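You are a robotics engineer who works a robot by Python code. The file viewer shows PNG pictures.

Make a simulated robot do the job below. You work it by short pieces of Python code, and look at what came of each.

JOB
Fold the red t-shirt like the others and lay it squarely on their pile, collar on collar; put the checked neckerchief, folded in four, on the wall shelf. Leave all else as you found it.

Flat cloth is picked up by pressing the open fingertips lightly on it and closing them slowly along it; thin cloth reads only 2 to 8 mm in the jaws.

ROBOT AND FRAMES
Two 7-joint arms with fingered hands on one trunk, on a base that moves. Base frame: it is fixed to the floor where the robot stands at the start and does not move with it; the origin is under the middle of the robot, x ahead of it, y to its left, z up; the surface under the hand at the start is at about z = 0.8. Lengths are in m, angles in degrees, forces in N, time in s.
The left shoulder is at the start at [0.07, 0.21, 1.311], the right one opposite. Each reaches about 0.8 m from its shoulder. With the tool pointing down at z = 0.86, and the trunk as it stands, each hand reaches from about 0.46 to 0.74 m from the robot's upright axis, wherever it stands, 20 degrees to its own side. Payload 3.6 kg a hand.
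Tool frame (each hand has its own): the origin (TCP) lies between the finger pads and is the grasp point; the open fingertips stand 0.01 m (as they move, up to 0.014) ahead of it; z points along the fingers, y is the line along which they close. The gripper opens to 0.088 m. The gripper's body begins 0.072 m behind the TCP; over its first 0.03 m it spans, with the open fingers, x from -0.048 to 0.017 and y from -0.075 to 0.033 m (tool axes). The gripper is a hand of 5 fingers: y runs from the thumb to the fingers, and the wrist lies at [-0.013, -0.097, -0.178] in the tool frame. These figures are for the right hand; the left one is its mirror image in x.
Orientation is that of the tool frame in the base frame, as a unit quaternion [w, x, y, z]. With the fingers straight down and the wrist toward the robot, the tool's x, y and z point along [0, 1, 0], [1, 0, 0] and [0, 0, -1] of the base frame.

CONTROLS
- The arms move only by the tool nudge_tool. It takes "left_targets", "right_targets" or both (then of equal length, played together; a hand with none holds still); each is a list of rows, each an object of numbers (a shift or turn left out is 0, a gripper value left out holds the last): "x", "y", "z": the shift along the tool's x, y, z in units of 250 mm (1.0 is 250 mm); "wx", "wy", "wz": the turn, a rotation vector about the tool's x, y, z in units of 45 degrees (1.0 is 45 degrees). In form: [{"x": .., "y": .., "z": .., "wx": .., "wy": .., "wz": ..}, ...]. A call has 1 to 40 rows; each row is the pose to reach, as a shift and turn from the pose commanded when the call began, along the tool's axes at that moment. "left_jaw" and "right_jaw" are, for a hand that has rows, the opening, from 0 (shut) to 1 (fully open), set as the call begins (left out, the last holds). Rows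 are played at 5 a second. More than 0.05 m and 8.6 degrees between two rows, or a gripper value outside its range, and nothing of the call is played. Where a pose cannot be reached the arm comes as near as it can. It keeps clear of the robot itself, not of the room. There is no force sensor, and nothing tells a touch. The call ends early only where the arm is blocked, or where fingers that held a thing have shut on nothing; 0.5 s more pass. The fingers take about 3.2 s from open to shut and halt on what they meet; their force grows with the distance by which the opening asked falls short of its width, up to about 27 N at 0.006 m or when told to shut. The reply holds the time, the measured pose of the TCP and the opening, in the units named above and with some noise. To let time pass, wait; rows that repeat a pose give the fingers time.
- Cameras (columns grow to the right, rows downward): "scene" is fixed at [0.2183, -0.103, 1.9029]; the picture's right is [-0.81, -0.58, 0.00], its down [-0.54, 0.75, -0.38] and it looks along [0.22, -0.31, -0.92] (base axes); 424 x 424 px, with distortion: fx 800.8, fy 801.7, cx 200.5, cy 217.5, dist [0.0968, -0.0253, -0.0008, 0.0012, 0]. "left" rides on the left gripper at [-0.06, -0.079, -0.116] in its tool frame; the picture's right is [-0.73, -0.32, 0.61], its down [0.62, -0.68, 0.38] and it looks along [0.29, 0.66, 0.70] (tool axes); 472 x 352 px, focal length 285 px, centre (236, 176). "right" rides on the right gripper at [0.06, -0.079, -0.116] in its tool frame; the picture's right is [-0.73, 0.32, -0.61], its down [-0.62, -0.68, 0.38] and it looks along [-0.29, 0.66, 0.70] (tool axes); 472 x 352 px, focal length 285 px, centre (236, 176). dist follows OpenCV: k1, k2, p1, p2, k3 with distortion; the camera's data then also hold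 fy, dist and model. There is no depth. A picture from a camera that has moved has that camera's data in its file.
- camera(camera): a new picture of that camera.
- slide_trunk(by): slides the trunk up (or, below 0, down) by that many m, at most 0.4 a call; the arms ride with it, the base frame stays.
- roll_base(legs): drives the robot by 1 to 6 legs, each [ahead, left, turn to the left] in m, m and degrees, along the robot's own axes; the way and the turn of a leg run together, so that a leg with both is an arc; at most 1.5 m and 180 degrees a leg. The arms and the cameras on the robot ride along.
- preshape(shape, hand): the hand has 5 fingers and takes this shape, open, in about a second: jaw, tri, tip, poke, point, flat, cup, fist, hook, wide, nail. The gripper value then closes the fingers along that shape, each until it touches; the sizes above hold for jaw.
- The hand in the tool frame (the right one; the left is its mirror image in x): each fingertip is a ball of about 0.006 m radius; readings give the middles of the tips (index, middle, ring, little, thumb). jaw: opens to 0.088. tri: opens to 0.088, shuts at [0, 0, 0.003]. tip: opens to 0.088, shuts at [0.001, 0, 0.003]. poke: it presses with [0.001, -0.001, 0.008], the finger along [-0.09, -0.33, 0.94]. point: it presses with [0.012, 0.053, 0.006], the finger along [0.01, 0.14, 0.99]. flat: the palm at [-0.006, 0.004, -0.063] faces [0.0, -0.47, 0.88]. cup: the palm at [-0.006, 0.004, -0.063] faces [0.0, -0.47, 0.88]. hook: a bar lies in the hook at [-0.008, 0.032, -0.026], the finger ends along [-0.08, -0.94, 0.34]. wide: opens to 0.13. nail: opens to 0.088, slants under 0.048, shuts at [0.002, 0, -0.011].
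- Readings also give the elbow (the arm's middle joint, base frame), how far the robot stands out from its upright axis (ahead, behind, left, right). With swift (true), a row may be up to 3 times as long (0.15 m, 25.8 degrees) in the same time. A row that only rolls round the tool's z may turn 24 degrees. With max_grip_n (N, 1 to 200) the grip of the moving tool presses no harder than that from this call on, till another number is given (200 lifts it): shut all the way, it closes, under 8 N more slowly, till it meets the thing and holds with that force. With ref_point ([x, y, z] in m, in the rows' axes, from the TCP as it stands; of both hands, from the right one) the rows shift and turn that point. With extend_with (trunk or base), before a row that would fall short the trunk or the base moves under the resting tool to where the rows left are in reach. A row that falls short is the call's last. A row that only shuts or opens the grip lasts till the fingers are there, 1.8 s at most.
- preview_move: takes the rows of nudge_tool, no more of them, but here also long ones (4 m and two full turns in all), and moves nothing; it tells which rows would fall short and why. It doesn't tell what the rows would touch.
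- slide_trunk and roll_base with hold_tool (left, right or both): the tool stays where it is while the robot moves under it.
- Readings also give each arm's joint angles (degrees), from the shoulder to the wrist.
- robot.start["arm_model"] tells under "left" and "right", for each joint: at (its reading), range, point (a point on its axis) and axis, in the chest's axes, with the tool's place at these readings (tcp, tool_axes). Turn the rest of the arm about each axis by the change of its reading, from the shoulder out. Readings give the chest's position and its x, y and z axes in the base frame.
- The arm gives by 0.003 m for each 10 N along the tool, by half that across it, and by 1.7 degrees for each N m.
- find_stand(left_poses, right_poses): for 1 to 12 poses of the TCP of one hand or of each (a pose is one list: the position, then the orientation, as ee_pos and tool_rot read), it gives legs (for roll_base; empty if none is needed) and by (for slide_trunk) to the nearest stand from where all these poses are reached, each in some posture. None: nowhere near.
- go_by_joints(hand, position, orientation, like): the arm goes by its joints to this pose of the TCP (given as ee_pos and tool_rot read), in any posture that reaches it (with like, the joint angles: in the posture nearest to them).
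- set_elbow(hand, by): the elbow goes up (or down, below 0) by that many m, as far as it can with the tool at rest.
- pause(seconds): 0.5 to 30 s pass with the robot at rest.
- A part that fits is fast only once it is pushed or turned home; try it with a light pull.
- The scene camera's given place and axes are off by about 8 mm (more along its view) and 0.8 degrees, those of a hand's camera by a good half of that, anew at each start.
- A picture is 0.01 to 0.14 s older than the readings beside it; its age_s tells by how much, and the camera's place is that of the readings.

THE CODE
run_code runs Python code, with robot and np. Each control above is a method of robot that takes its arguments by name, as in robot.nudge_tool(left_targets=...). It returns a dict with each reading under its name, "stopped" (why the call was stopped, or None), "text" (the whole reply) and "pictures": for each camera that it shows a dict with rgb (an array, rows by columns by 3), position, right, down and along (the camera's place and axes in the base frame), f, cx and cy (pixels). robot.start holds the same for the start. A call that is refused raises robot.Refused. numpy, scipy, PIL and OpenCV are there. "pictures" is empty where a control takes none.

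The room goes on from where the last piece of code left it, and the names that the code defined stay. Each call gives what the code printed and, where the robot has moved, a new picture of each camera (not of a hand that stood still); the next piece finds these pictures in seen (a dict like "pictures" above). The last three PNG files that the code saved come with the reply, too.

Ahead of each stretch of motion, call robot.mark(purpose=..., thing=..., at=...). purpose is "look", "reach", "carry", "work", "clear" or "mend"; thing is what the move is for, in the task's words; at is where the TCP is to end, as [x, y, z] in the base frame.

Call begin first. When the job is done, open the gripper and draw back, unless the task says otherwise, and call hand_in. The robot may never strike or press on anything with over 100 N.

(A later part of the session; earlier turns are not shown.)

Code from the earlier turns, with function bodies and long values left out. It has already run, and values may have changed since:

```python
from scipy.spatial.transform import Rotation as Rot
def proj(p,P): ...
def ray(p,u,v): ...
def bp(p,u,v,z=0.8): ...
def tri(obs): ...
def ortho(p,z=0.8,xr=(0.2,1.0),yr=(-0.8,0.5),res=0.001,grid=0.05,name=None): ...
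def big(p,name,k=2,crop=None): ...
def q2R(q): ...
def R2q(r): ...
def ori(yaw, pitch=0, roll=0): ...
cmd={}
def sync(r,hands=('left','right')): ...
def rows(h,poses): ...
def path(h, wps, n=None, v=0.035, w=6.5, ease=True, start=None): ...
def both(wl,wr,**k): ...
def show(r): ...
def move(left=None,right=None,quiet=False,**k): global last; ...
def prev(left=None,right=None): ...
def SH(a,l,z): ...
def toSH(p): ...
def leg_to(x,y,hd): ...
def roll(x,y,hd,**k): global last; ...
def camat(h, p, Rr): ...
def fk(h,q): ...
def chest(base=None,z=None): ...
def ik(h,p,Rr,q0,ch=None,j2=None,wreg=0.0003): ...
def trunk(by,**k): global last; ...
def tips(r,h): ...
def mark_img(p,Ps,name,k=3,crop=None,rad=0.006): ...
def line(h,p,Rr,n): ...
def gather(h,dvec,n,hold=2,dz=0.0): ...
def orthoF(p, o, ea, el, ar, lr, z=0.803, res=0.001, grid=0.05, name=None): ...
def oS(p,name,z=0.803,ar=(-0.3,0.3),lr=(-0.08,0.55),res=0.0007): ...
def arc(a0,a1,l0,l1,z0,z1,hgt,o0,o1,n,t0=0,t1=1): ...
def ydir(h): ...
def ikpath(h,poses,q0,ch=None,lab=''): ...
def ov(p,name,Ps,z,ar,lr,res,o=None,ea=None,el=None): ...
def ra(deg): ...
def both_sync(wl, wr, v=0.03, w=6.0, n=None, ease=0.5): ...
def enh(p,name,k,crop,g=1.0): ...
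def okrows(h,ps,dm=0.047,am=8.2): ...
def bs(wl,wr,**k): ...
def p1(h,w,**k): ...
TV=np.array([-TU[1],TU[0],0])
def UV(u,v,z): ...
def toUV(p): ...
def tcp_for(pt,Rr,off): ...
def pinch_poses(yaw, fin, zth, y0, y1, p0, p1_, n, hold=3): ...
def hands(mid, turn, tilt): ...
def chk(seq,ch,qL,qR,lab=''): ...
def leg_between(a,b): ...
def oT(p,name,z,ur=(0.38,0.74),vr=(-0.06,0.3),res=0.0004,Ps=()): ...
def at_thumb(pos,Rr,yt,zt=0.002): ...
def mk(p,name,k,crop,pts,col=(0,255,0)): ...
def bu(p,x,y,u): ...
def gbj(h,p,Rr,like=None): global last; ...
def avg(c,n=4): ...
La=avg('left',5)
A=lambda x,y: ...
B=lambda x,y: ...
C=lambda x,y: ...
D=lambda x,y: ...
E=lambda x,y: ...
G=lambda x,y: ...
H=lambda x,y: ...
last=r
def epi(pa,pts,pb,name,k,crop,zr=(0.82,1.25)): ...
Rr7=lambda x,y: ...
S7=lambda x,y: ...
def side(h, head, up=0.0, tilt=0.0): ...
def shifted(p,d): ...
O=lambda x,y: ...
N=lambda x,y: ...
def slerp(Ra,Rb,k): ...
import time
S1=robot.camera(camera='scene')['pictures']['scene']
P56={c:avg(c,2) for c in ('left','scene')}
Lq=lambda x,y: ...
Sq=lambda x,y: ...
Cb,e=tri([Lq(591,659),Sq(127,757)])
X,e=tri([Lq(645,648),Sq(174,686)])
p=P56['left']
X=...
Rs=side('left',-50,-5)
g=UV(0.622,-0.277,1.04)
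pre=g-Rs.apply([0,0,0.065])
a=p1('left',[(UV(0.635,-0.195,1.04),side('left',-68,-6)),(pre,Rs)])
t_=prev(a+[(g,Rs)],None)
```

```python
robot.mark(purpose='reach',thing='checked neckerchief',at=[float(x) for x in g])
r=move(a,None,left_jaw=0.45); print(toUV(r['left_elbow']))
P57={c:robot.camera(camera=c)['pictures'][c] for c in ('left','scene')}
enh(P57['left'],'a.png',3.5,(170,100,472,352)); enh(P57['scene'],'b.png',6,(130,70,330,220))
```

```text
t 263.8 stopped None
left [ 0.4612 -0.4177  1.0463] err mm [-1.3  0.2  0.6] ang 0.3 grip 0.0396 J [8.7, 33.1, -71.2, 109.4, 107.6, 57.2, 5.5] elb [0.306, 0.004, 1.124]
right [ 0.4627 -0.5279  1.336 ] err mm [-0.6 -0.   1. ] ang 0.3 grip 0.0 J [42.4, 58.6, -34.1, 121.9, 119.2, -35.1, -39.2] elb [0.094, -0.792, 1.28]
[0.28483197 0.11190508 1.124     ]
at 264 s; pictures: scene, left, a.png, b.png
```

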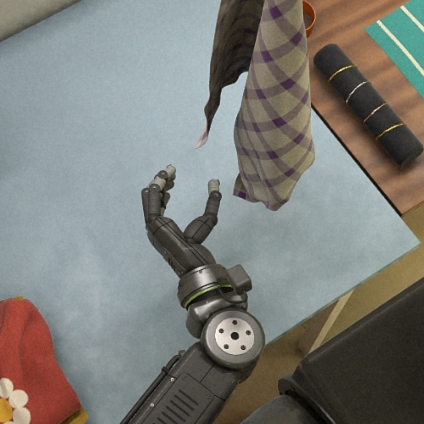

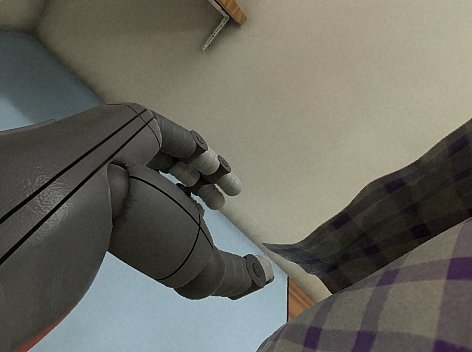

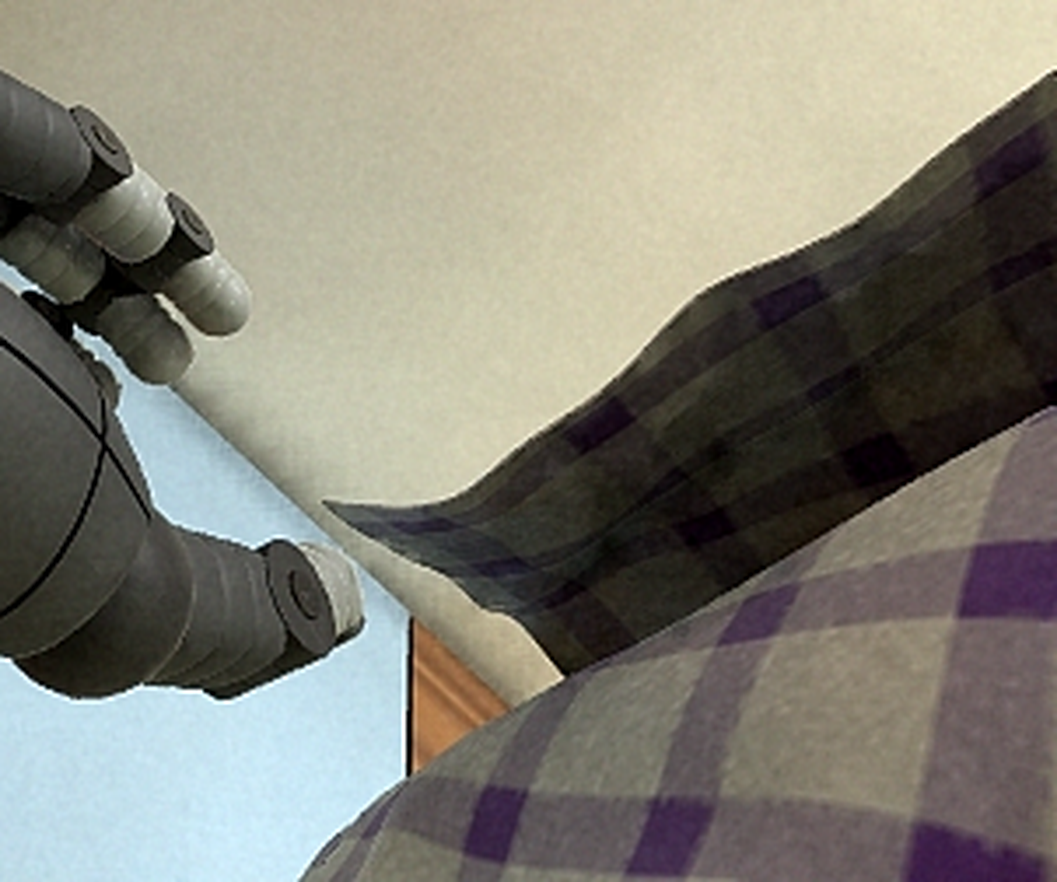

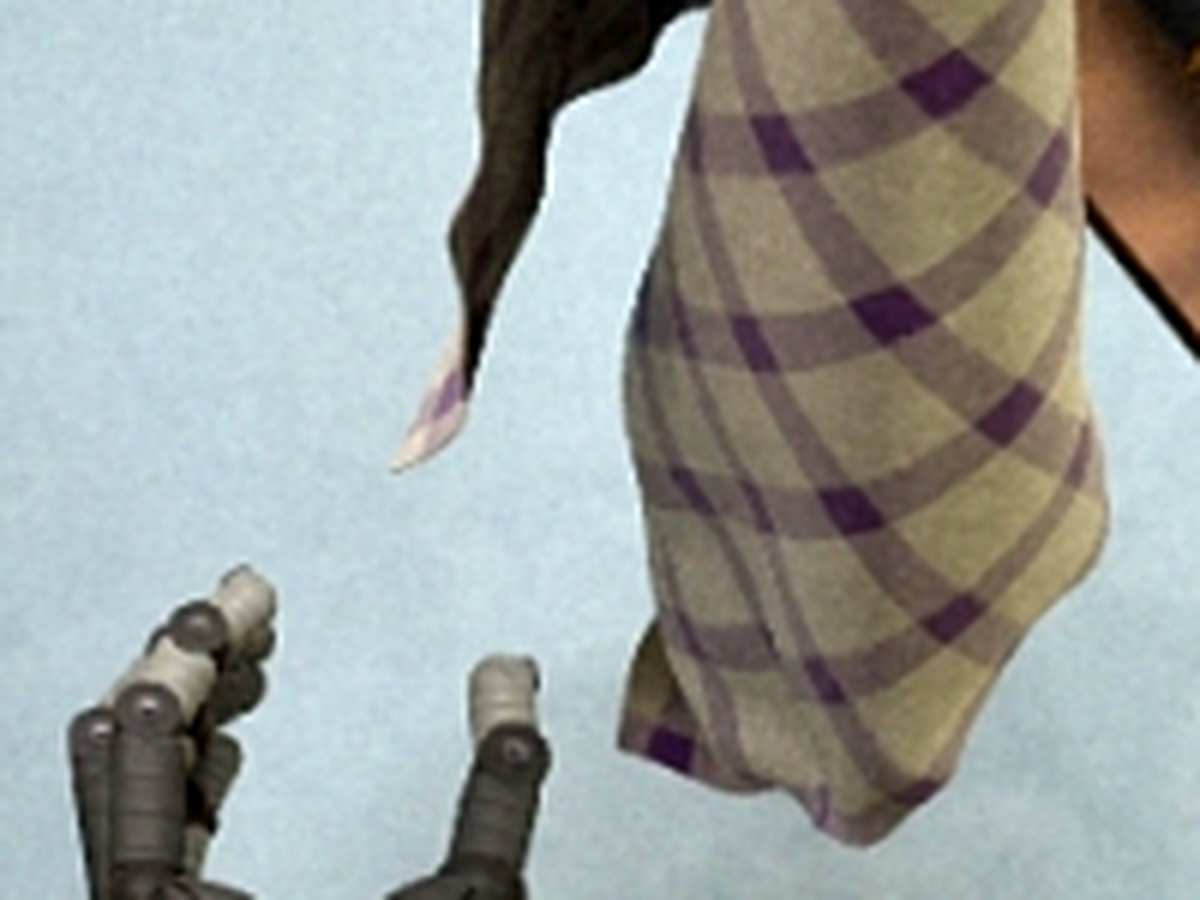

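```python
Lq=lambda x,y:(P57['left'],170+x/3.5-.5,100+y/3.5-.5); Sq=lambda x,y:(P57['scene'],130+x/6-.5,70+y/6-.5)
Cb,e=tri([Lq(321,500),Sq(389,472)]); print(toUV(Cb),e)
X,e=tri([Lq(425,527),Sq(447,393)]); print('sq',toUV(X),e)
X,e=tri([Lq(690,298),Sq(448,240)]); print('e4',toUV(X),e)
T=tips(last,'left'); print([toUV(t).round(3) for t in T])
X,e=tri([Lq(215,300),Sq(245,600)]); print('index',toUV(X),e)
X,e=tri([Lq(325,590),Sq(503,685)]); print('thumb',toUV(X),e)
```

```text
[ 0.62144003 -0.25911515  1.02809739] [0.003383430901742551, 0.003383430901742582]
sq [ 0.62590569 -0.277607    1.03728185] [0.0021041772281006465, 0.00210417722810054]
e4 [ 0.62311329 -0.27389477  1.10563548] [0.0035716367456551596, 0.0035716367456550924]
[array([ 0.6  , -0.215,  1.051]), array([ 0.6  , -0.213,  1.037]), array([ 0.599, -0.209,  1.023]), array([ 0.592, -0.2  ,  1.013]), array([ 0.561, -0.246,  1.046])]
index [ 0.60207392 -0.21315649  1.05246433] [0.003466885983474407, 0.0034668859834743656]
thumb [ 0.56130436 -0.24694835  1.0489646 ] [0.002747919118845494, 0.0027479191188454796]
at 264 s; pictures: none, as the robot has not moved
```

```python
Rs=side('left',-57,-3); g=UV(0.625,-0.279,1.041)
a=p1('left',[(g,Rs)],n=5)
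robot.mark(purpose='reach',thing='checked neckerchief',at=[float(x) for x in g])
r=move(a,None,left_jaw=0.42)
P58={c:robot.camera(camera=c)['pictures'][c] for c in ('left','scene')}
mk(P58['left'],'a.png',4,(170,130,400,340),[np.array(r['left_ee_pos'])]); enh(P58['scene'],'b.png',7,(150,70,300,200))
```

```text
t 266.2 stopped None
left [ 0.4851 -0.4812  1.0417] err mm [-0.9  0.7  0.7] ang 0.5 grip 0.0366 J [16.9, 25.9, -72.3, 98.1, 107.8, 48.2, 10.8] elb [0.333, -0.045, 1.119]
right [ 0.4627 -0.528   1.336 ] err mm [-0.6 -0.1  1. ] ang 0.3 grip 0.0 J [42.2, 58.7, -34.1, 122.0, 119.3, -35.0, -39.3] elb [0.093, -0.792, 1.28]
at 266 s; pictures: scene, left, a.png, b.png
```

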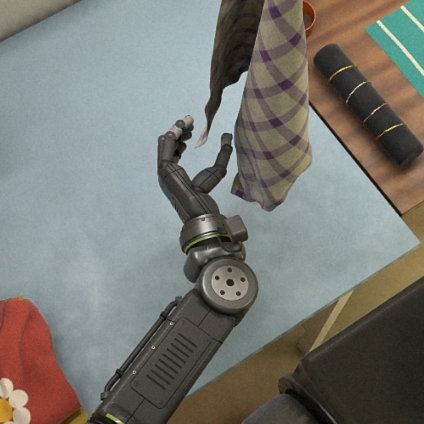

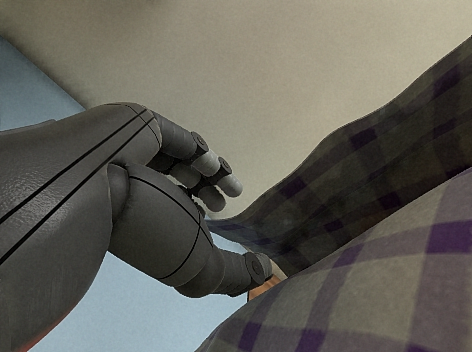

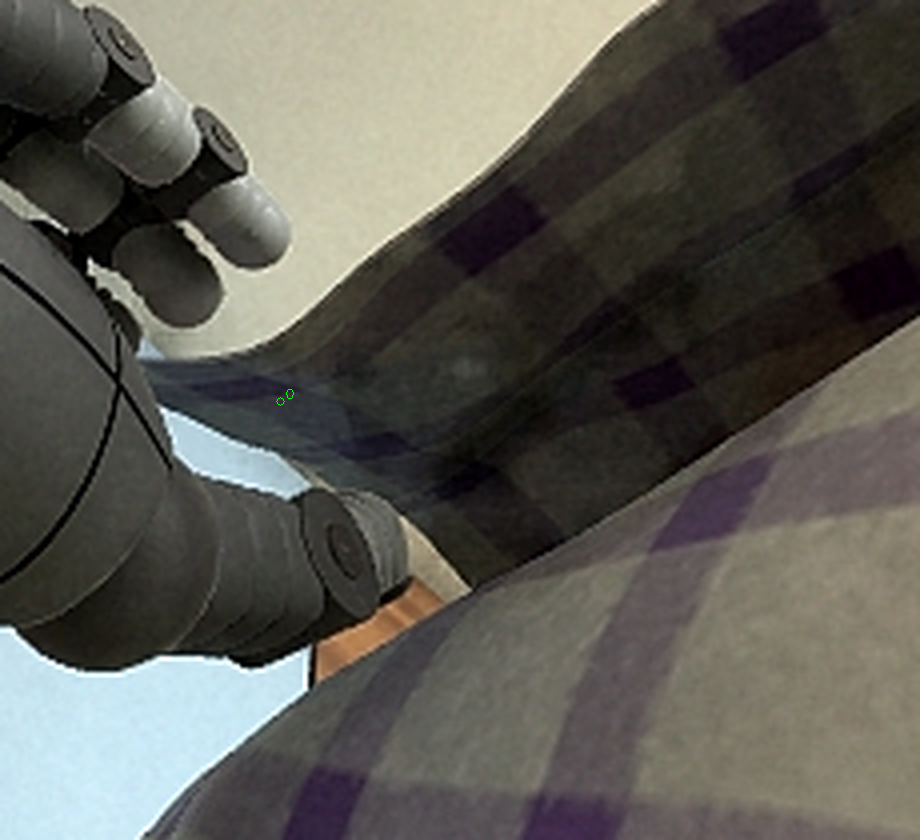

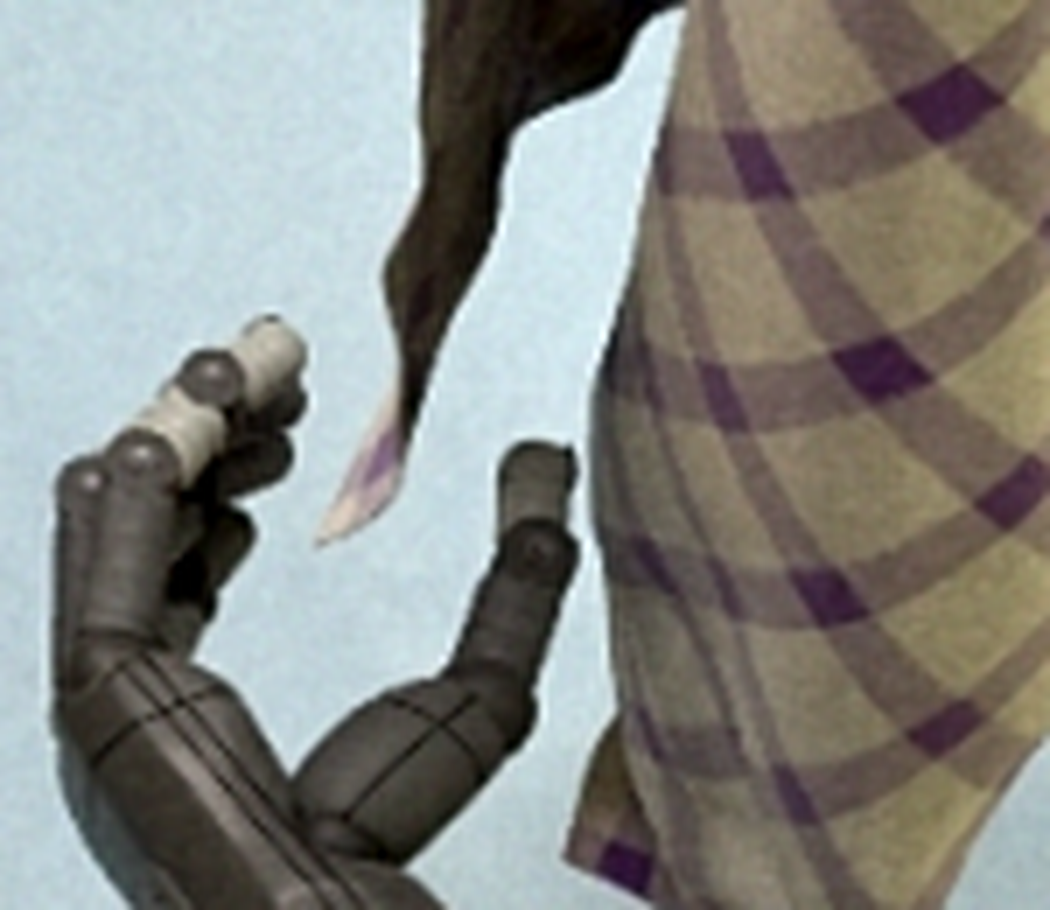

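```python
p_,R_=cmd['left']
r=move([(p_-R_.apply([0,0,0.002]),R_)]*8,None,left_jaw=0.0)
print(r['left_fingertips'], np.linalg.norm(np.array(r['left_ee_pos'])-np.array(r['right_ee_pos'])))
P58={c:robot.camera(camera=c)['pictures'][c] for c in ('left','scene')}
mk(P58['left'],'a.png',4,(170,130,400,340),[]); enh(P58['scene'],'b.png',7,(150,70,300,200))
```

```text
t 268.3 stopped None
left [ 0.4849 -0.4792  1.0411] err mm [-0.7  0.8 -0. ] ang 0.5 grip 0.0 J [16.7, 26.2, -72.3, 98.2, 107.6, 48.2, 11.0] elb [0.333, -0.043, 1.119]
right [ 0.4627 -0.5279  1.336 ] err mm [-0.6 -0.   1. ] ang 0.3 grip 0.0 J [42.2, 58.7, -34.1, 122.0, 119.3, -35.0, -39.3] elb [0.093, -0.792, 1.28]
[[-0.0054, 0.0032, 0.0043], [0.0085, 0.0008, 0.004], [0.0229, -0.0021, 0.0009], [0.0359, 0.0, -0.0095], [0.0001, -0.0055, 0.0032]] 0.2997174335937102
at 268 s; pictures: scene, left, a.png, b.png
```

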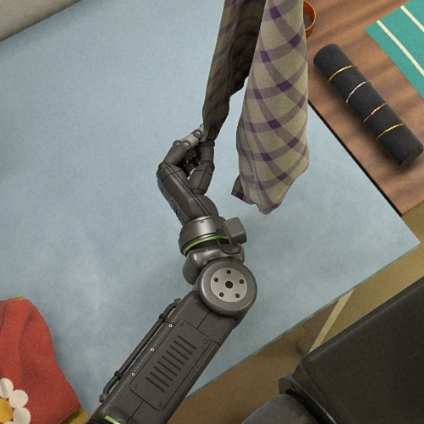

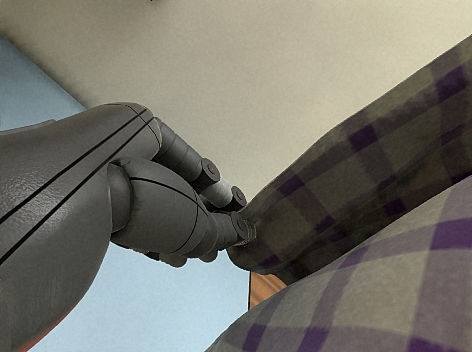

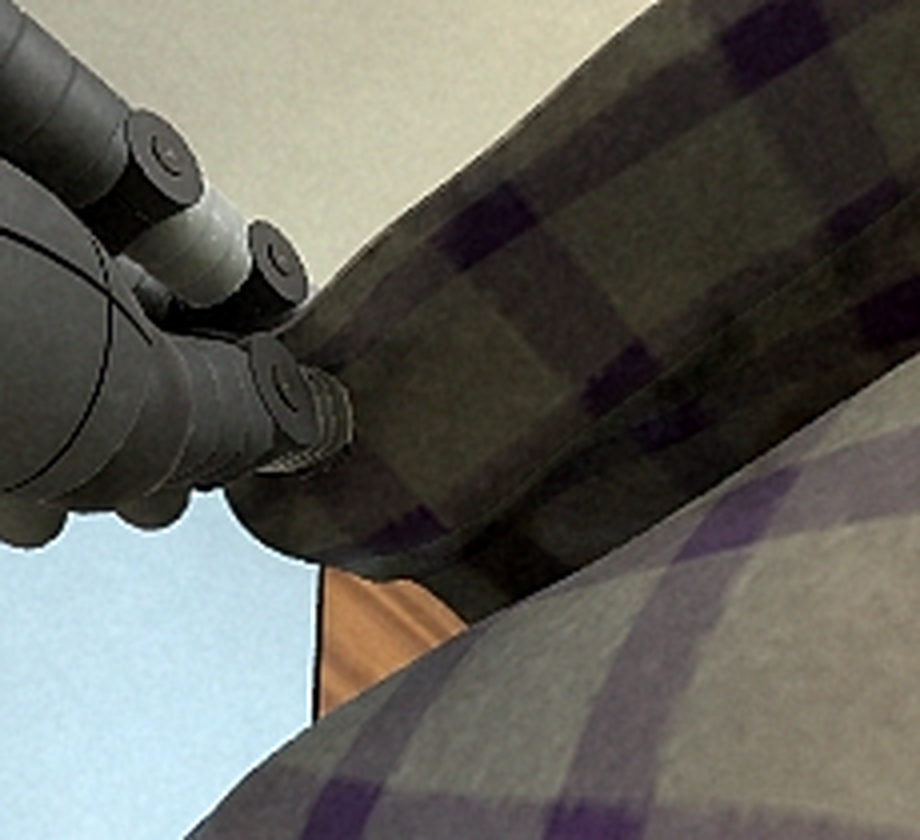

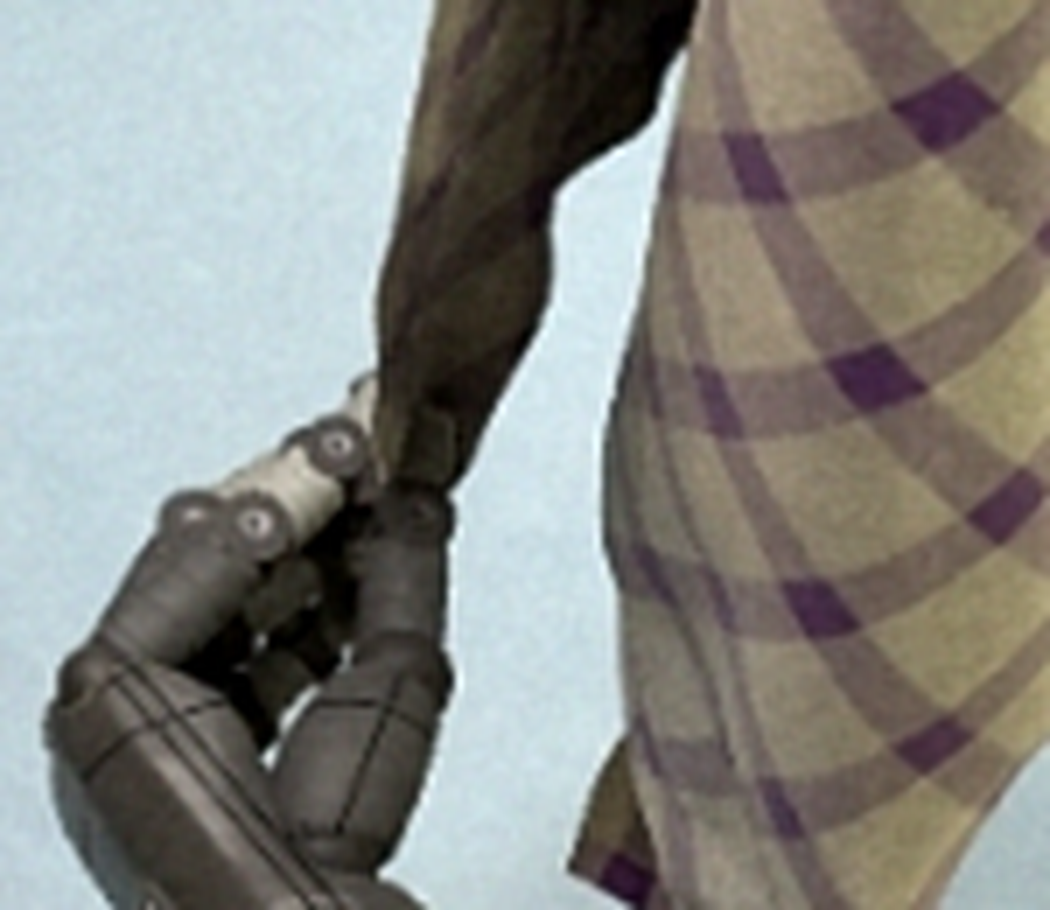

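```python
pl0,Rl0=cmd['left']; pr0,Rr0=cmd['right']
RL=ori(-20.7-12,42); RR=ori(-20.7+62,48); pr1=UV(0.765,-0.368,1.32)
d0=pl0-pr0; d1=TV*0.296
def arcpts(n):
    out_l=[];out_r=[]
    ang=np.arccos(d0@d1/np.linalg.norm(d0)/np.linalg.norm(d1))
    for i in range(1,n+1):
        t=i/n; k=t-0.3*np.sin(2*np.pi*t)/(2*np.pi)
        d=(np.sin((1-k)*ang)*d0+np.sin(k*ang)*d1)/np.sin(ang); d*=(np.linalg.norm(d0)*(1-k)+0.296*k-0.02*np.sin(np.pi*k))/np.linalg.norm(d)
        pr=pr0+(pr1-pr0)*k
        out_r.append((pr,slerp(Rr0,RR,k))); out_l.append((pr+d,slerp(Rl0,RL,k)))
    return out_l,out_r
a,b=arcpts(17); print(okrows('left',a),prev(a,b)[:300])
ikpath('left',a[::2],np.array(last['left_joint angles'])); ikpath('right',b[::8],np.array(last['right_joint angles']))
```

```text
True every row is in reach
left fingertips at the last pose, as now bent (base frame): [[0.691, -0.344, 1.319], [0.695, -0.329, 1.316], [0.702, -0.317, 1.317], [0.703, -0.304, 1.327], [0.69, -0.337, 1.317]]
right fingertips at the last pose, as now bent (base frame): [[0.586, -0.605, 1.321], [0.592, -0.6
 left [ 18.  28. -72. 100. 110.  48.   6.] 0.0 elbow(chest) [ 0.16  0.33 -0.27] u 0.33 v 0.09 z 1.13
 left [ 21.  35. -72. 106. 117.  47.  -4.] 0.0 elbow(chest) [ 0.17  0.36 -0.25] u 0.34 v 0.12 z 1.14
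 left [ 26.  42. -72. 112. 126.  47. -16.] 0.0 elbow(chest) [ 0.19  0.4  -0.22] u 0.35 v 0.15 z 1.17
 left [ 34.  49. -74. 117. 138.  47. -30.] 0.0 elbow(chest) [ 0.2   0.43 -0.18] u 0.37 v 0.19 z 1.21
 left [ 45.  56. -76. 122. 151.  47. -46.] 0.0 elbow(chest) [ 0.21  0.45 -0.13] u 0.38 v 0.21 z 1.26
 left [ 60.  60. -82. 124. 164.  48. -61.] 0.0 elbow(chest) [ 0.22  0.47 -0.09] u 0.39 v 0.22 z 1.31
 left [ 122.   47. -147.  124.  164.   54.  -33.] 0.0003 elbow(chest) [0.27 0.43 0.1 ] u 0.44 v 0.18 z 1.49
 left [ 127.   49. -147.  122.  164.   48.  -41.] 0.0046 elbow(chest) [0.25 0.43 0.11] u 0.42 v 0.19 z 1.50
 left [ 131.   49. -147.  120.  164.   44.  -47.] 0.0082 elbow(chest) [0.25 0.43 0.12] u 0.41 v 0.19 z 1.51
 right [ 42.  58. -34. 120. 120. -36. -40.] 0.0 elbow(chest) [ 0.21 -0.46 -0.11] u 0.38 v -0.70 z 1.28
 right [ 47.  52. -36. 106. 118. -39. -44.] 0.0 elbow(chest) [ 0.23 -0.44 -0.12] u 0.40 v -0.68 z 1.27
 right [ 52.  45. -37.  91. 117. -42. -49.] 0.0 elbow(chest) [ 0.26 -0.41 -0.12] u 0.43 v -0.65 z 1.27
at 272 s; pictures: scene
```

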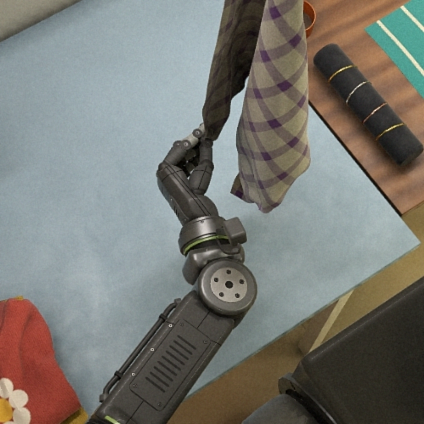

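```python
q0=np.array(last['left_joint angles'])
for RLc in (ori(-20.7-12,42),ori(-20.7-25,42),ori(-20.7-25,52)):
    for seed in ([55,30,-45,115,35,-60,40],[70,40,-65,112,45,-45,45]):
        q1,e,pts=ik('left',pr1+d1,RLc,np.array(seed,float),chest()); ch=chest(); print(q1.round(0),e,toUV(ch[0]+ch[1]@pts[3]).round(2))
```

```text
[ 45.  46. -35. 121.  19. -59.  44.] 0.0 [0.41 0.18 1.25]
[ 61.  56. -56. 121.  18. -54.  61.] 0.0 [0.41 0.21 1.31]
[ 47.  53. -37. 116.  38. -42.  32.] 0.0 [0.4  0.2  1.27]
[ 63.  61. -58. 116.  33. -35.  48.] 0.0 [0.4  0.22 1.33]
[ 37.  51. -31. 118.  26. -32.  36.] 0.0 [0.38 0.2  1.24]
[ 46.  58. -44. 118.  17. -29.  53.] 0.0 [0.38 0.22 1.28]
at 272 s; pictures: none, as the robot has not moved
```

```python
pr1=UV(0.755,-0.398,1.17); RL=ori(-20.7-18,28); RR=ori(-20.7+60,40)
q1,e,pts=ik('left',pr1+d1,RL,np.array([50,25,-45,95,45,-50,30.]),chest()); print(q1,e)
def arcpts(n):
    out_l=[];out_r=[]; ch=chest()
    ang=np.arccos(d0@d1/np.linalg.norm(d0)/np.linalg.norm(d1))
    for i in range(1,n+1):
        t=i/n; k=t-0.3*np.sin(2*np.pi*t)/(2*np.pi)
        d=(np.sin((1-k)*ang)*d0+np.sin(k*ang)*d1)/np.sin(ang); d*=(np.linalg.norm(d0)*(1-k)+0.296*k-0.02*np.sin(np.pi*k))/np.linalg.norm(d)
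        pr=pr0+(pr1-pr0)*k
        Rj=Rot.from_matrix(ch[1]@fk('left',q0+(q1-q0)*k)[1])
        Re=Rot.from_matrix(ch[1]@fk('left',q1)[1]); Rs_=Rot.from_matrix(ch[1]@fk('left',q0)[1])
        Rj=Rj*slerp(Rs_.inv()*Rl0,Re.inv()*RL,k)
        out_r.append((pr,slerp(Rr0,RR,k))); out_l.append((pr+d,Rj))
    return out_l,out_r
a,b=arcpts(19); print(okrows('left',a),prev(a,b)[:200])
ikpath('left',a[::2],q0); ikpath('right',b[::9],np.array(last['right_joint angles']))
print([toUV(p).round(2).tolist() for p,o in a[::3]])
```

```text
[ 34.   40.6 -39.2 113.   20.5 -52.9  35.8] 0.0
True every row is in reach
left fingertips at the last pose, as now bent (base frame): [[0.669, -0.369, 1.168], [0.675, -0.354, 1.166], [0.683, -0.343, 1.168], [0.688, -0.331, 1.178], [0.669, -0.361, 1.167
 left [ 19.  28. -74.  96. 102.  46.  18.] 0.0 elbow(chest) [ 0.17  0.33 -0.27] u 0.34 v 0.09 z 1.13
 left [ 25.  34. -78.  92.  88.  43.  33.] 0.0 elbow(chest) [ 0.19  0.36 -0.24] u 0.36 v 0.12 z 1.15
 left [ 34.  38. -85.  87.  75.  43.  48.] 0.0 elbow(chest) [ 0.21  0.38 -0.22] u 0.38 v 0.14 z 1.18
 left [ 43.  42. -92.  83.  62.  43.  58.] 0.0 elbow(chest) [ 0.24  0.4  -0.18] u 0.40 v 0.16 z 1.21
 left [ 53.  47. -98.  83.  52.  39.  61.] 0.0 elbow(chest) [ 0.25  0.42 -0.14] u 0.42 v 0.18 z 1.25
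 left [  63.   52. -101.   89.   46.   27.   60.] 0.0 elbow(chest) [ 0.25  0.44 -0.1 ] u 0.42 v 0.19 z 1.29
 left [ 66.  56. -96.  97.  44.   9.  54.] 0.0 elbow(chest) [ 0.24  0.45 -0.08] u 0.41 v 0.21 z 1.31
 left [ 60.  58. -82. 104.  32. -12.  57.] 0.0 elbow(chest) [ 0.23  0.46 -0.09] u 0.40 v 0.21 z 1.30
 left [ 59.  56. -76. 110.  22. -30.  62.] 0.0 elbow(chest) [ 0.24  0.45 -0.09] u 0.41 v 0.21 z 1.30
 left [ 61.  53. -75. 113.  16. -46.  65.] 0.0 elbow(chest) [ 0.25  0.44 -0.1 ] u 0.42 v 0.20 z 1.30
 right [ 42.  58. -34. 120. 120. -36. -41.] 0.0 elbow(chest) [ 0.2  -0.46 -0.11] u 0.37 v -0.70 z 1.28
 right [ 38.  53. -36. 105. 118. -39. -53.] 0.0 elbow(chest) [ 0.21 -0.44 -0.14] u 0.38 v -0.68 z 1.25
 right [ 38.  45. -37.  86. 117. -42. -64.] 0.0 elbow(chest) [ 0.23 -0.41 -0.16] u 0.40 v -0.65 z 1.23
[[0.63, -0.27, 1.04], [0.65, -0.23, 1.04], [0.67, -0.19, 1.05], [0.69, -0.15, 1.08], [0.72, -0.12, 1.11], [0.74, -0.1, 1.14], [0.76, -0.1, 1.17]]
at 275 s; pictures: scene
```

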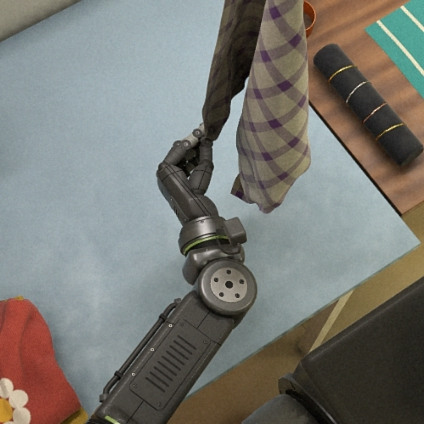

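```python
print('wall corner',bu(La,176,112,1.055),bu(La,130,80,1.055),bu(La,60,35,1.055))
pr1=UV(0.785,-0.402,1.15); RL=ori(-20.7-18,24); RR=ori(-20.7+58,40)
q1,e,pts=ik('left',pr1+d1,RL,np.array([50,25,-45,95,45,-50,30.]),chest()); print(q1,e)
def arcpts(n):
    out_l=[];out_r=[]; ch=chest()
    ang=np.arccos(d0@d1/np.linalg.norm(d0)/np.linalg.norm(d1))
    Re=Rot.from_matrix(ch[1]@fk('left',q1)[1]); Rs_=Rot.from_matrix(ch[1]@fk('left',q0)[1])
    for i in range(1,n+1):
        t=i/n; k=t-0.3*np.sin(2*np.pi*t)/(2*np.pi); k2=1-(1-k)**1.7
        d=(np.sin((1-k)*ang)*d0+np.sin(k*ang)*d1)/np.sin(ang); d*=(np.linalg.norm(d0)*(1-k)+0.296*k-0.02*np.sin(np.pi*k))/np.linalg.norm(d)
        pr=pr0+(pr1-pr0)*np.array([k2,k2,k])
        Rj=Rot.from_matrix(ch[1]@fk('left',q0+(q1-q0)*k)[1])*slerp(Rs_.inv()*Rl0,Re.inv()*RL,k)
        out_r.append((pr,slerp(Rr0,RR,k))); out_l.append((pr+d,Rj))
    return out_l,out_r
a,b=arcpts(20); t_=prev(a,b); print(okrows('left',a),t_[:100])
ikpath('left',a[1::2],q0); ikpath('right',b[-1:],np.array(last['right_joint angles']))
```

```text
wall corner [1.055 0.273 0.893] [1.055 0.28  0.999] [1.055 0.293 1.121]
[ 39.8  37.3 -43.5 103.1  24.4 -51.9  32.9] 0.0
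True every row is in reach
left fingertips at the last pose, as now bent (base frame): [[0.696, -0.383, 1
 left [ 22.  30. -75.  92.  97.  43.  24.] 0.0 elbow(chest) [ 0.18  0.34 -0.26] u 0.35 v 0.10 z 1.14
 left [ 30.  33. -81.  86.  84.  42.  40.] 0.0 elbow(chest) [ 0.21  0.35 -0.23] u 0.38 v 0.11 z 1.16
 left [ 40.  35. -89.  79.  71.  42.  53.] 0.0 elbow(chest) [ 0.24  0.37 -0.2 ] u 0.41 v 0.12 z 1.19
 left [ 50.  37. -96.  73.  60.  42.  63.] 0.0 elbow(chest) [ 0.27  0.37 -0.17] u 0.43 v 0.13 z 1.22
 left [  60.   40. -103.   72.   51.   37.   66.] 0.0 elbow(chest) [ 0.29  0.39 -0.13] u 0.45 v 0.14 z 1.26
 left [  69.   43. -106.   77.   47.   26.   64.] 0.0 elbow(chest) [ 0.29  0.4  -0.1 ] u 0.46 v 0.16 z 1.30
 left [  73.   47. -104.   85.   44.    9.   59.] 0.0 elbow(chest) [ 0.29  0.42 -0.07] u 0.45 v 0.18 z 1.32
 left [ 71.  49. -93.  93.  35. -10.  59.] 0.0 elbow(chest) [ 0.28  0.43 -0.08] u 0.44 v 0.19 z 1.32
 left [ 70.  50. -89.  99.  26. -26.  64.] 0.0 elbow(chest) [ 0.28  0.43 -0.07] u 0.44 v 0.19 z 1.32
 left [ 71.  48. -87. 103.  21. -41.  67.] 0.0 elbow(chest) [ 0.28  0.42 -0.07] u 0.45 v 0.18 z 1.32
 right [ 40.  40. -38.  77. 118. -44. -69.] 0.0 elbow(chest) [ 0.25 -0.39 -0.17] u 0.42 v -0.63 z 1.22
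at 278 s; pictures: scene
```

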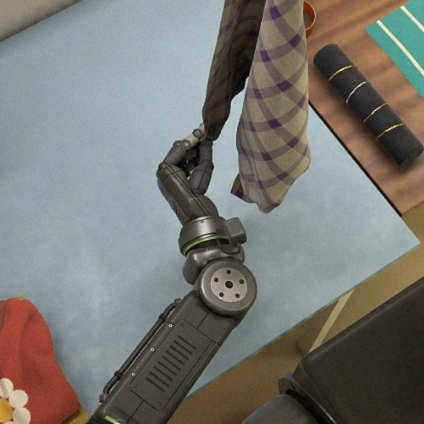

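```python
assert t_.startswith('every')
robot.mark(purpose='work',thing='checked neckerchief',at=[float(x) for x in a[-1][0]])
r=move(a[:13],b[:13]); ev=toUV(r['left_elbow']); print(ev)
if ev[1]<0.185 and not r['stopped'] and prev(a[13:],b[13:]).startswith('every'):
    r=move(a[13:],b[13:]); print(toUV(r['left_elbow']))
```

```text
t 281.6 stopped None
left [ 0.6653 -0.3992  1.0887] err mm [-0.4  0.1 -0.3] ang 0.3 grip 0.0 J [69.4, 46.2, -102.2, 81.9, 38.7, 16.8, 66.2] elb [0.481, -0.002, 1.304]
right [ 0.5745 -0.636   1.208 ] err mm [0.  0.2 0.4] ang 0.3 grip 0.0 J [41.5, 43.9, -35.7, 86.2, 118.6, -45.6, -62.4] elb [0.147, -0.755, 1.233]
[0.45065553 0.16815051 1.304     ]
t 283.6 stopped None
left [ 0.6961 -0.3767  1.15  ] err mm [-0.8 -0.1  0. ] ang 0.2 grip 0.0 J [69.4, 48.9, -84.5, 104.0, 21.7, -41.7, 64.7] elb [0.48, 0.01, 1.316]
right [ 0.5919 -0.6537  1.1506] err mm [-0.3 -0.2  0.6] ang 0.3 grip 0.0 J [40.1, 40.4, -37.4, 78.0, 117.7, -43.3, -68.6] elb [0.156, -0.743, 1.219]
[0.44547839 0.17902237 1.316     ]
at 284 s; pictures: scene, right, left
```

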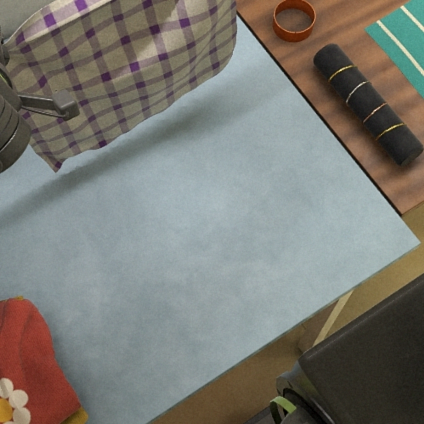

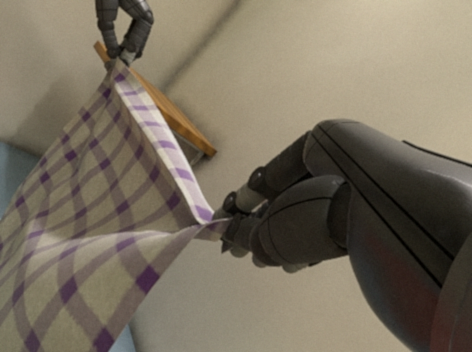

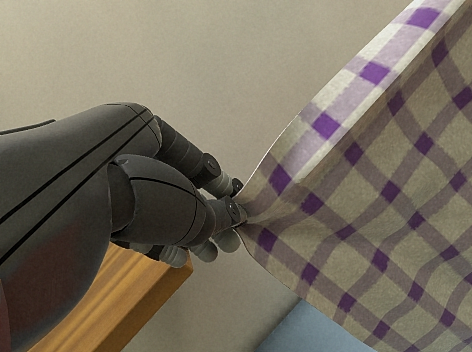

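```python
time.sleep(2)
P59={c:avg(c,2) for c in ('left','right','scene')}
enh(P59['scene'],'a.png',4.5,(0,0,260,190)); big(P59['right'],'b.png',2.5); big(P59['left'],'c.png',2.5)
for nm,(x,y) in dict(BL=(55,172),mid=(160,110),BR=(236,55)).items(): print(nm,[toUV(bp(P59['scene'],x,y,z)).round(3) for z in (0.83,0.85)])
```

```text
BL [array([ 0.788, -0.124,  0.83 ]), array([ 0.777, -0.122,  0.85 ])]
mid [array([ 0.79, -0.31,  0.83]), array([ 0.78 , -0.304,  0.85 ])]
BR [array([ 0.807, -0.462,  0.83 ]), array([ 0.797, -0.454,  0.85 ])]
at 284 s; pictures: a.png, b.png, c.png
```

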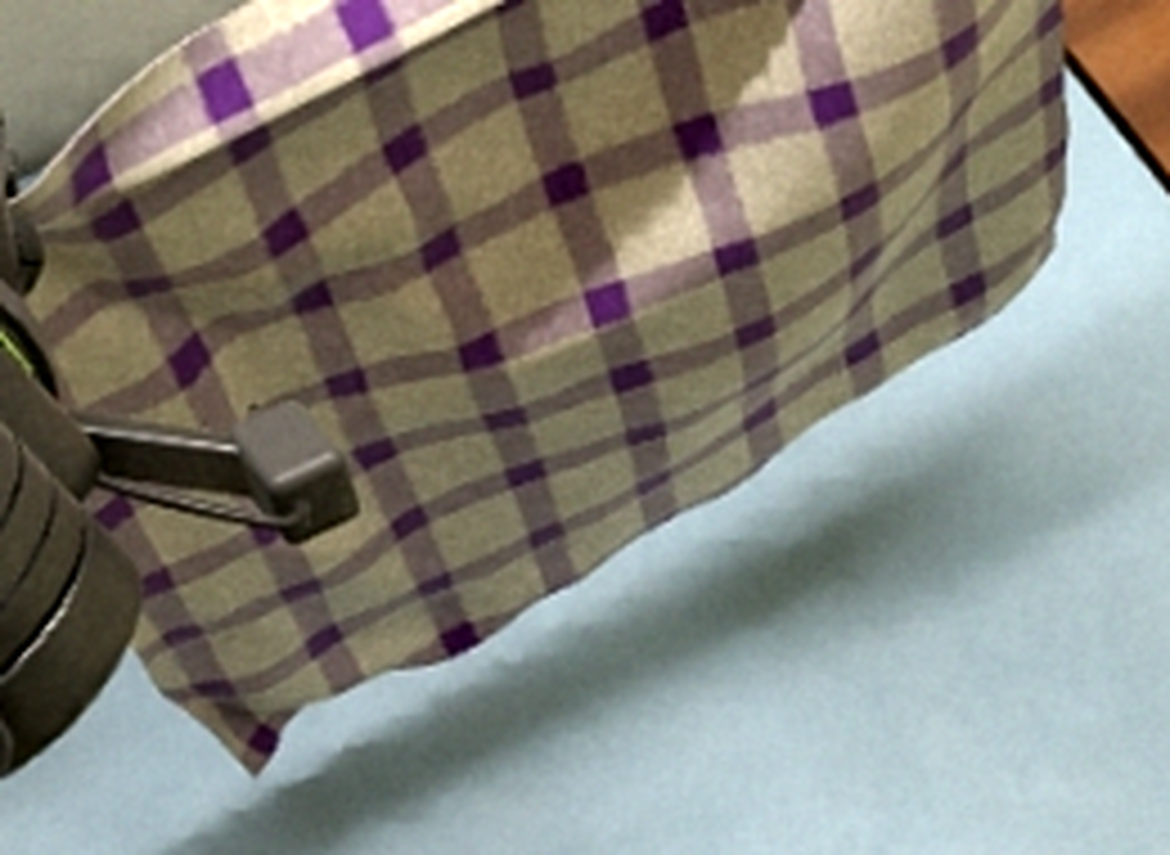

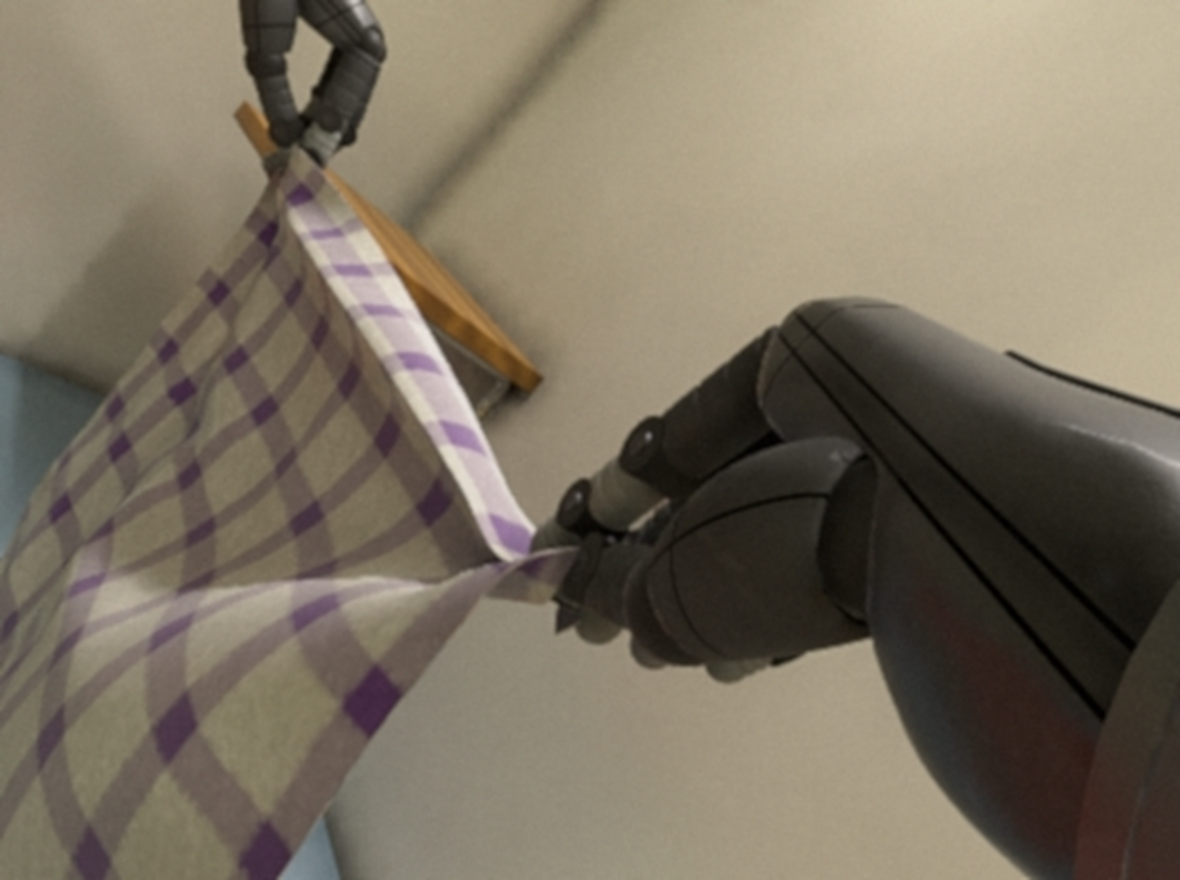

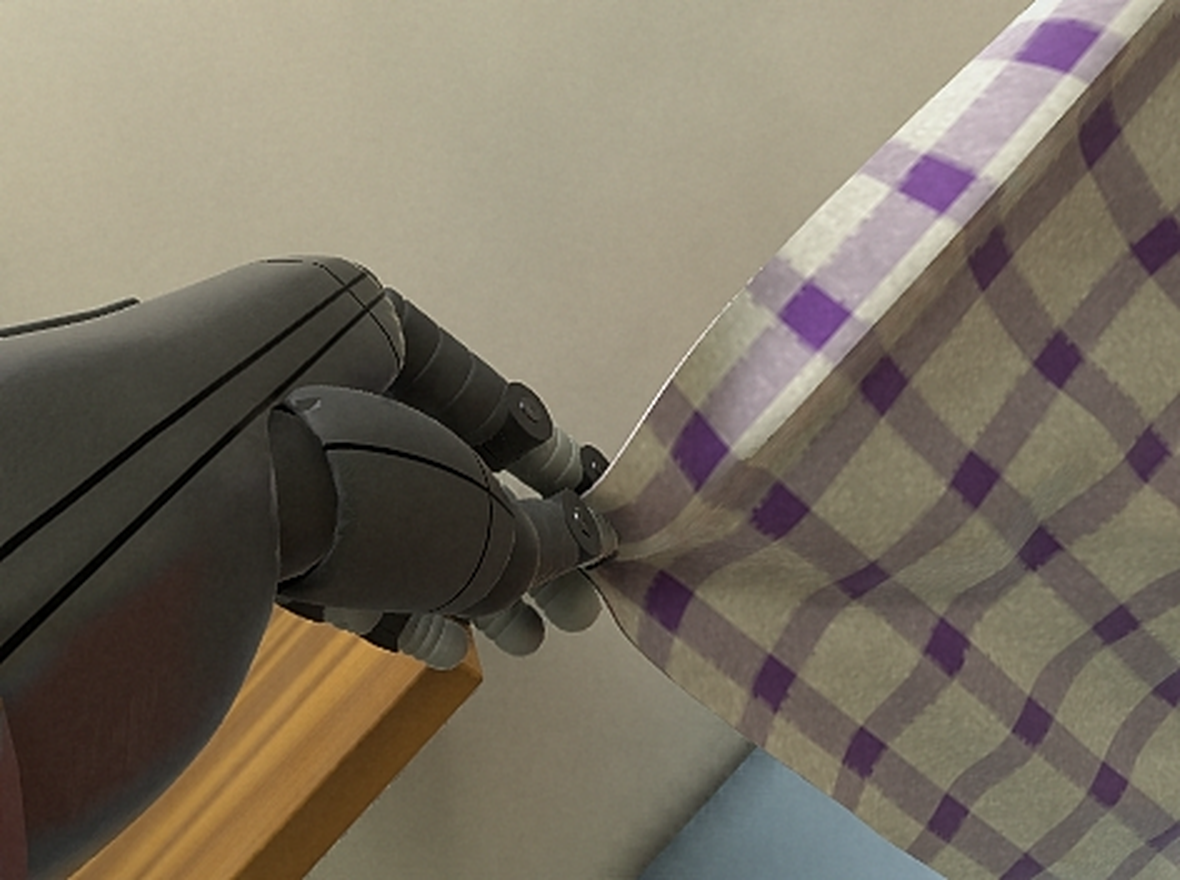

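```python
Lq=lambda x,y:(P59['left'],x/2.5-.5,y/2.5-.5); Rq=lambda x,y:(P59['right'],x/2.5-.5,y/2.5-.5); Sq=lambda x,y:(P59['scene'],x/4.5-.5,y/4.5-.5)
def best(o,cands,thr=0.005):
    out=[]
    for c in cands:
        X,e=tri([o,c])
        if e[0]<thr and abs(toUV(X)[0]-0.785)<0.06: out.append((toUV(X).round(3).tolist(),round(e[0],4)))
    return out
Rc=[Rq(*q) for q in [(268,235),(218,292),(168,350),(115,405),(62,465),(300,190),(293,292),(237,357),(181,390),(120,447),(62,507)]]
for q in [(668,600),(772,680),(865,755),(948,815),(1030,870),(700,447),(780,510),(862,580),(947,648),(1031,722)]: print(q,best(Lq(*q),Rc))
Sc=[Sq(*q) for q in [(115,515),(157,580),(180,635),(212,688),(262,742)]]
for q in [(865,755),(948,815),(1030,870)]: print('S',q,best(Lq(*q),Sc))
Sc=[Sq(*q) for q in [(1050,20),(1052,90),(1056,155),(958,45),(832,102),(955,220),(967,288),(697,135),(665,15)]]
for q in [(372,700),(268,858),(177,728),(92,855),(50,745),(315,608),(172,632)]: print('R',q,best(Rq(*q),Sc))
```

```text
(668, 600) [([0.803, -0.109, 1.118], 0.0019), ([0.832, -0.106, 1.098], 0.0012)]
(772, 680) [([0.801, -0.111, 1.079], 0.001), ([0.83, -0.109, 1.051], 0.0005)]
(865, 755) [([0.798, -0.113, 1.038], 0.0002), ([0.815, -0.111, 1.02], 0.0018)]
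(948, 815) [([0.794, -0.116, 1.0], 0.0001), ([0.809, -0.115, 0.978], 0.0006)]
(1030, 870) [([0.791, -0.12, 0.96], 0.0007), ([0.803, -0.119, 0.936], 0.0008)]
(700, 447) [([0.789, -0.141, 1.149], 0.0011)]
(780, 510) [([0.79, -0.144, 1.123], 0.0003), ([0.813, -0.147, 1.107], 0.0005)]
(862, 580) [([0.789, -0.146, 1.089], 0.0019), ([0.812, -0.15, 1.067], 0.0016)]
(947, 648) [([0.787, -0.149, 1.054], 0.0019), ([0.8, -0.152, 1.039], 0.0006)]
(1031, 722) [([0.782, -0.151, 1.019], 0.0006), ([0.794, -0.153, 1.0], 0.0002)]
S (865, 755) []
S (948, 815) [([0.79, -0.116, 1.006], 0.0004)]
S (1030, 870) [([0.786, -0.12, 0.969], 0.0007)]
R (372, 700) []
R (268, 858) []
R (177, 728) [([0.735, -0.394, 1.088], 0.0015), ([0.751, -0.376, 1.069], 0.0005), ([0.774, -0.348, 1.039], 0.0005), ([0.801, -0.32, 1.009], 0.0041)]
R (92, 855) [([0.737, -0.396, 1.056], 0.0033)]
R (50, 745) []
R (315, 608) [([0.81, -0.316, 1.062], 0.0004)]
R (172, 632) [([0.726, -0.387, 1.103], 0.0014), ([0.74, -0.369, 1.087], 0.0006), ([0.759, -0.34, 1.062], 0.0007), ([0.782, -0.31, 1.037], 0.0042)]
at 284 s; pictures: none, as the robot has not moved
```

```python
def two(u,z,vl=-0.102,vr=-0.400,du=0.0,dz=0.0): return UV(u,vl,z),UV(u+du,vr,z+dz)
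pts_=[(0.745,1.115),(0.68,1.055),(0.60,1.0),(0.535,0.972)]
RL2=ori(-20.7-14,10); RR2=ori(-20.7+55,36)
wl=[(two(u,z)[0],slerp(cmd['left'][1],RL2,k)) for (u,z),k in zip(pts_,(0.15,0.45,0.8,1))]
wr=[(two(u,z,du=0.005)[1],slerp(cmd['right'][1],RR2,k)) for (u,z),k in zip(pts_,(0.15,0.45,0.8,1))]
a,b=bs(wl,wr,v=0.026); t_=prev(a,b); print(len(a),t_[:200])
ikpath('left',a[1::2]+a[-1:],np.array(last['left_joint angles'])); ikpath('right',b[3::4]+b[-1:],np.array(last['right_joint angles']))
```

```text
15 every row is in reach
left fingertips at the last pose, as now bent (base frame): [[0.467, -0.295, 0.968], [0.465, -0.274, 0.97], [0.475, -0.264, 0.97], [0.482, -0.254, 0.982], [0.468, -0.288, 0.973]]
 left [ 67.  50. -84. 106.  19. -43.  67.] 0.0 elbow(chest) [ 0.27  0.43 -0.08] u 0.44 v 0.19 z 1.31
 left [ 63.  52. -85. 110.  14. -45.  70.] 0.0 elbow(chest) [ 0.26  0.43 -0.09] u 0.43 v 0.19 z 1.30
 left [ 58.  53. -86. 114.   9. -48.  74.] 0.0 elbow(chest) [ 0.25  0.44 -0.11] u 0.41 v 0.20 z 1.28
 left [ 52.  54. -88. 119.   2. -52.  78.] 0.0 elbow(chest) [ 0.23  0.44 -0.13] u 0.40 v 0.20 z 1.27
 left [ 46.  55. -90. 122.  -4. -56.  82.] 0.0 elbow(chest) [ 0.21  0.45 -0.14] u 0.38 v 0.21 z 1.25
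 left [ 42.  56. -91. 125.  -9. -59.  84.] 0.0 elbow(chest) [ 0.2   0.45 -0.15] u 0.37 v 0.21 z 1.24
 left [ 38.  56. -93. 127. -12. -61.  86.] 0.0 elbow(chest) [ 0.19  0.45 -0.15] u 0.36 v 0.21 z 1.24
 left [ 37.  56. -93. 128. -13. -62.  86.] 0.0 elbow(chest) [ 0.19  0.45 -0.16] u 0.35 v 0.21 z 1.23
 right [ 31.  43. -36.  85. 118. -39. -71.] 0.0 elbow(chest) [ 0.21 -0.41 -0.19] u 0.38 v -0.65 z 1.20
 right [ 11.  47. -32.  96. 120. -31. -80.] 0.0 elbow(chest) [ 0.14 -0.42 -0.21] u 0.31 v -0.66 z 1.18
 right [ -8.  47. -24. 103. 122. -27. -92.] 0.0 elbow(chest) [ 0.06 -0.42 -0.22] u 0.23 v -0.67 z 1.17
 right [-17.  46. -21. 106. 123. -27. -97.] 0.0 elbow(chest) [ 0.03 -0.42 -0.22] u 0.20 v -0.66 z 1.17
at 284 s; pictures: scene
```

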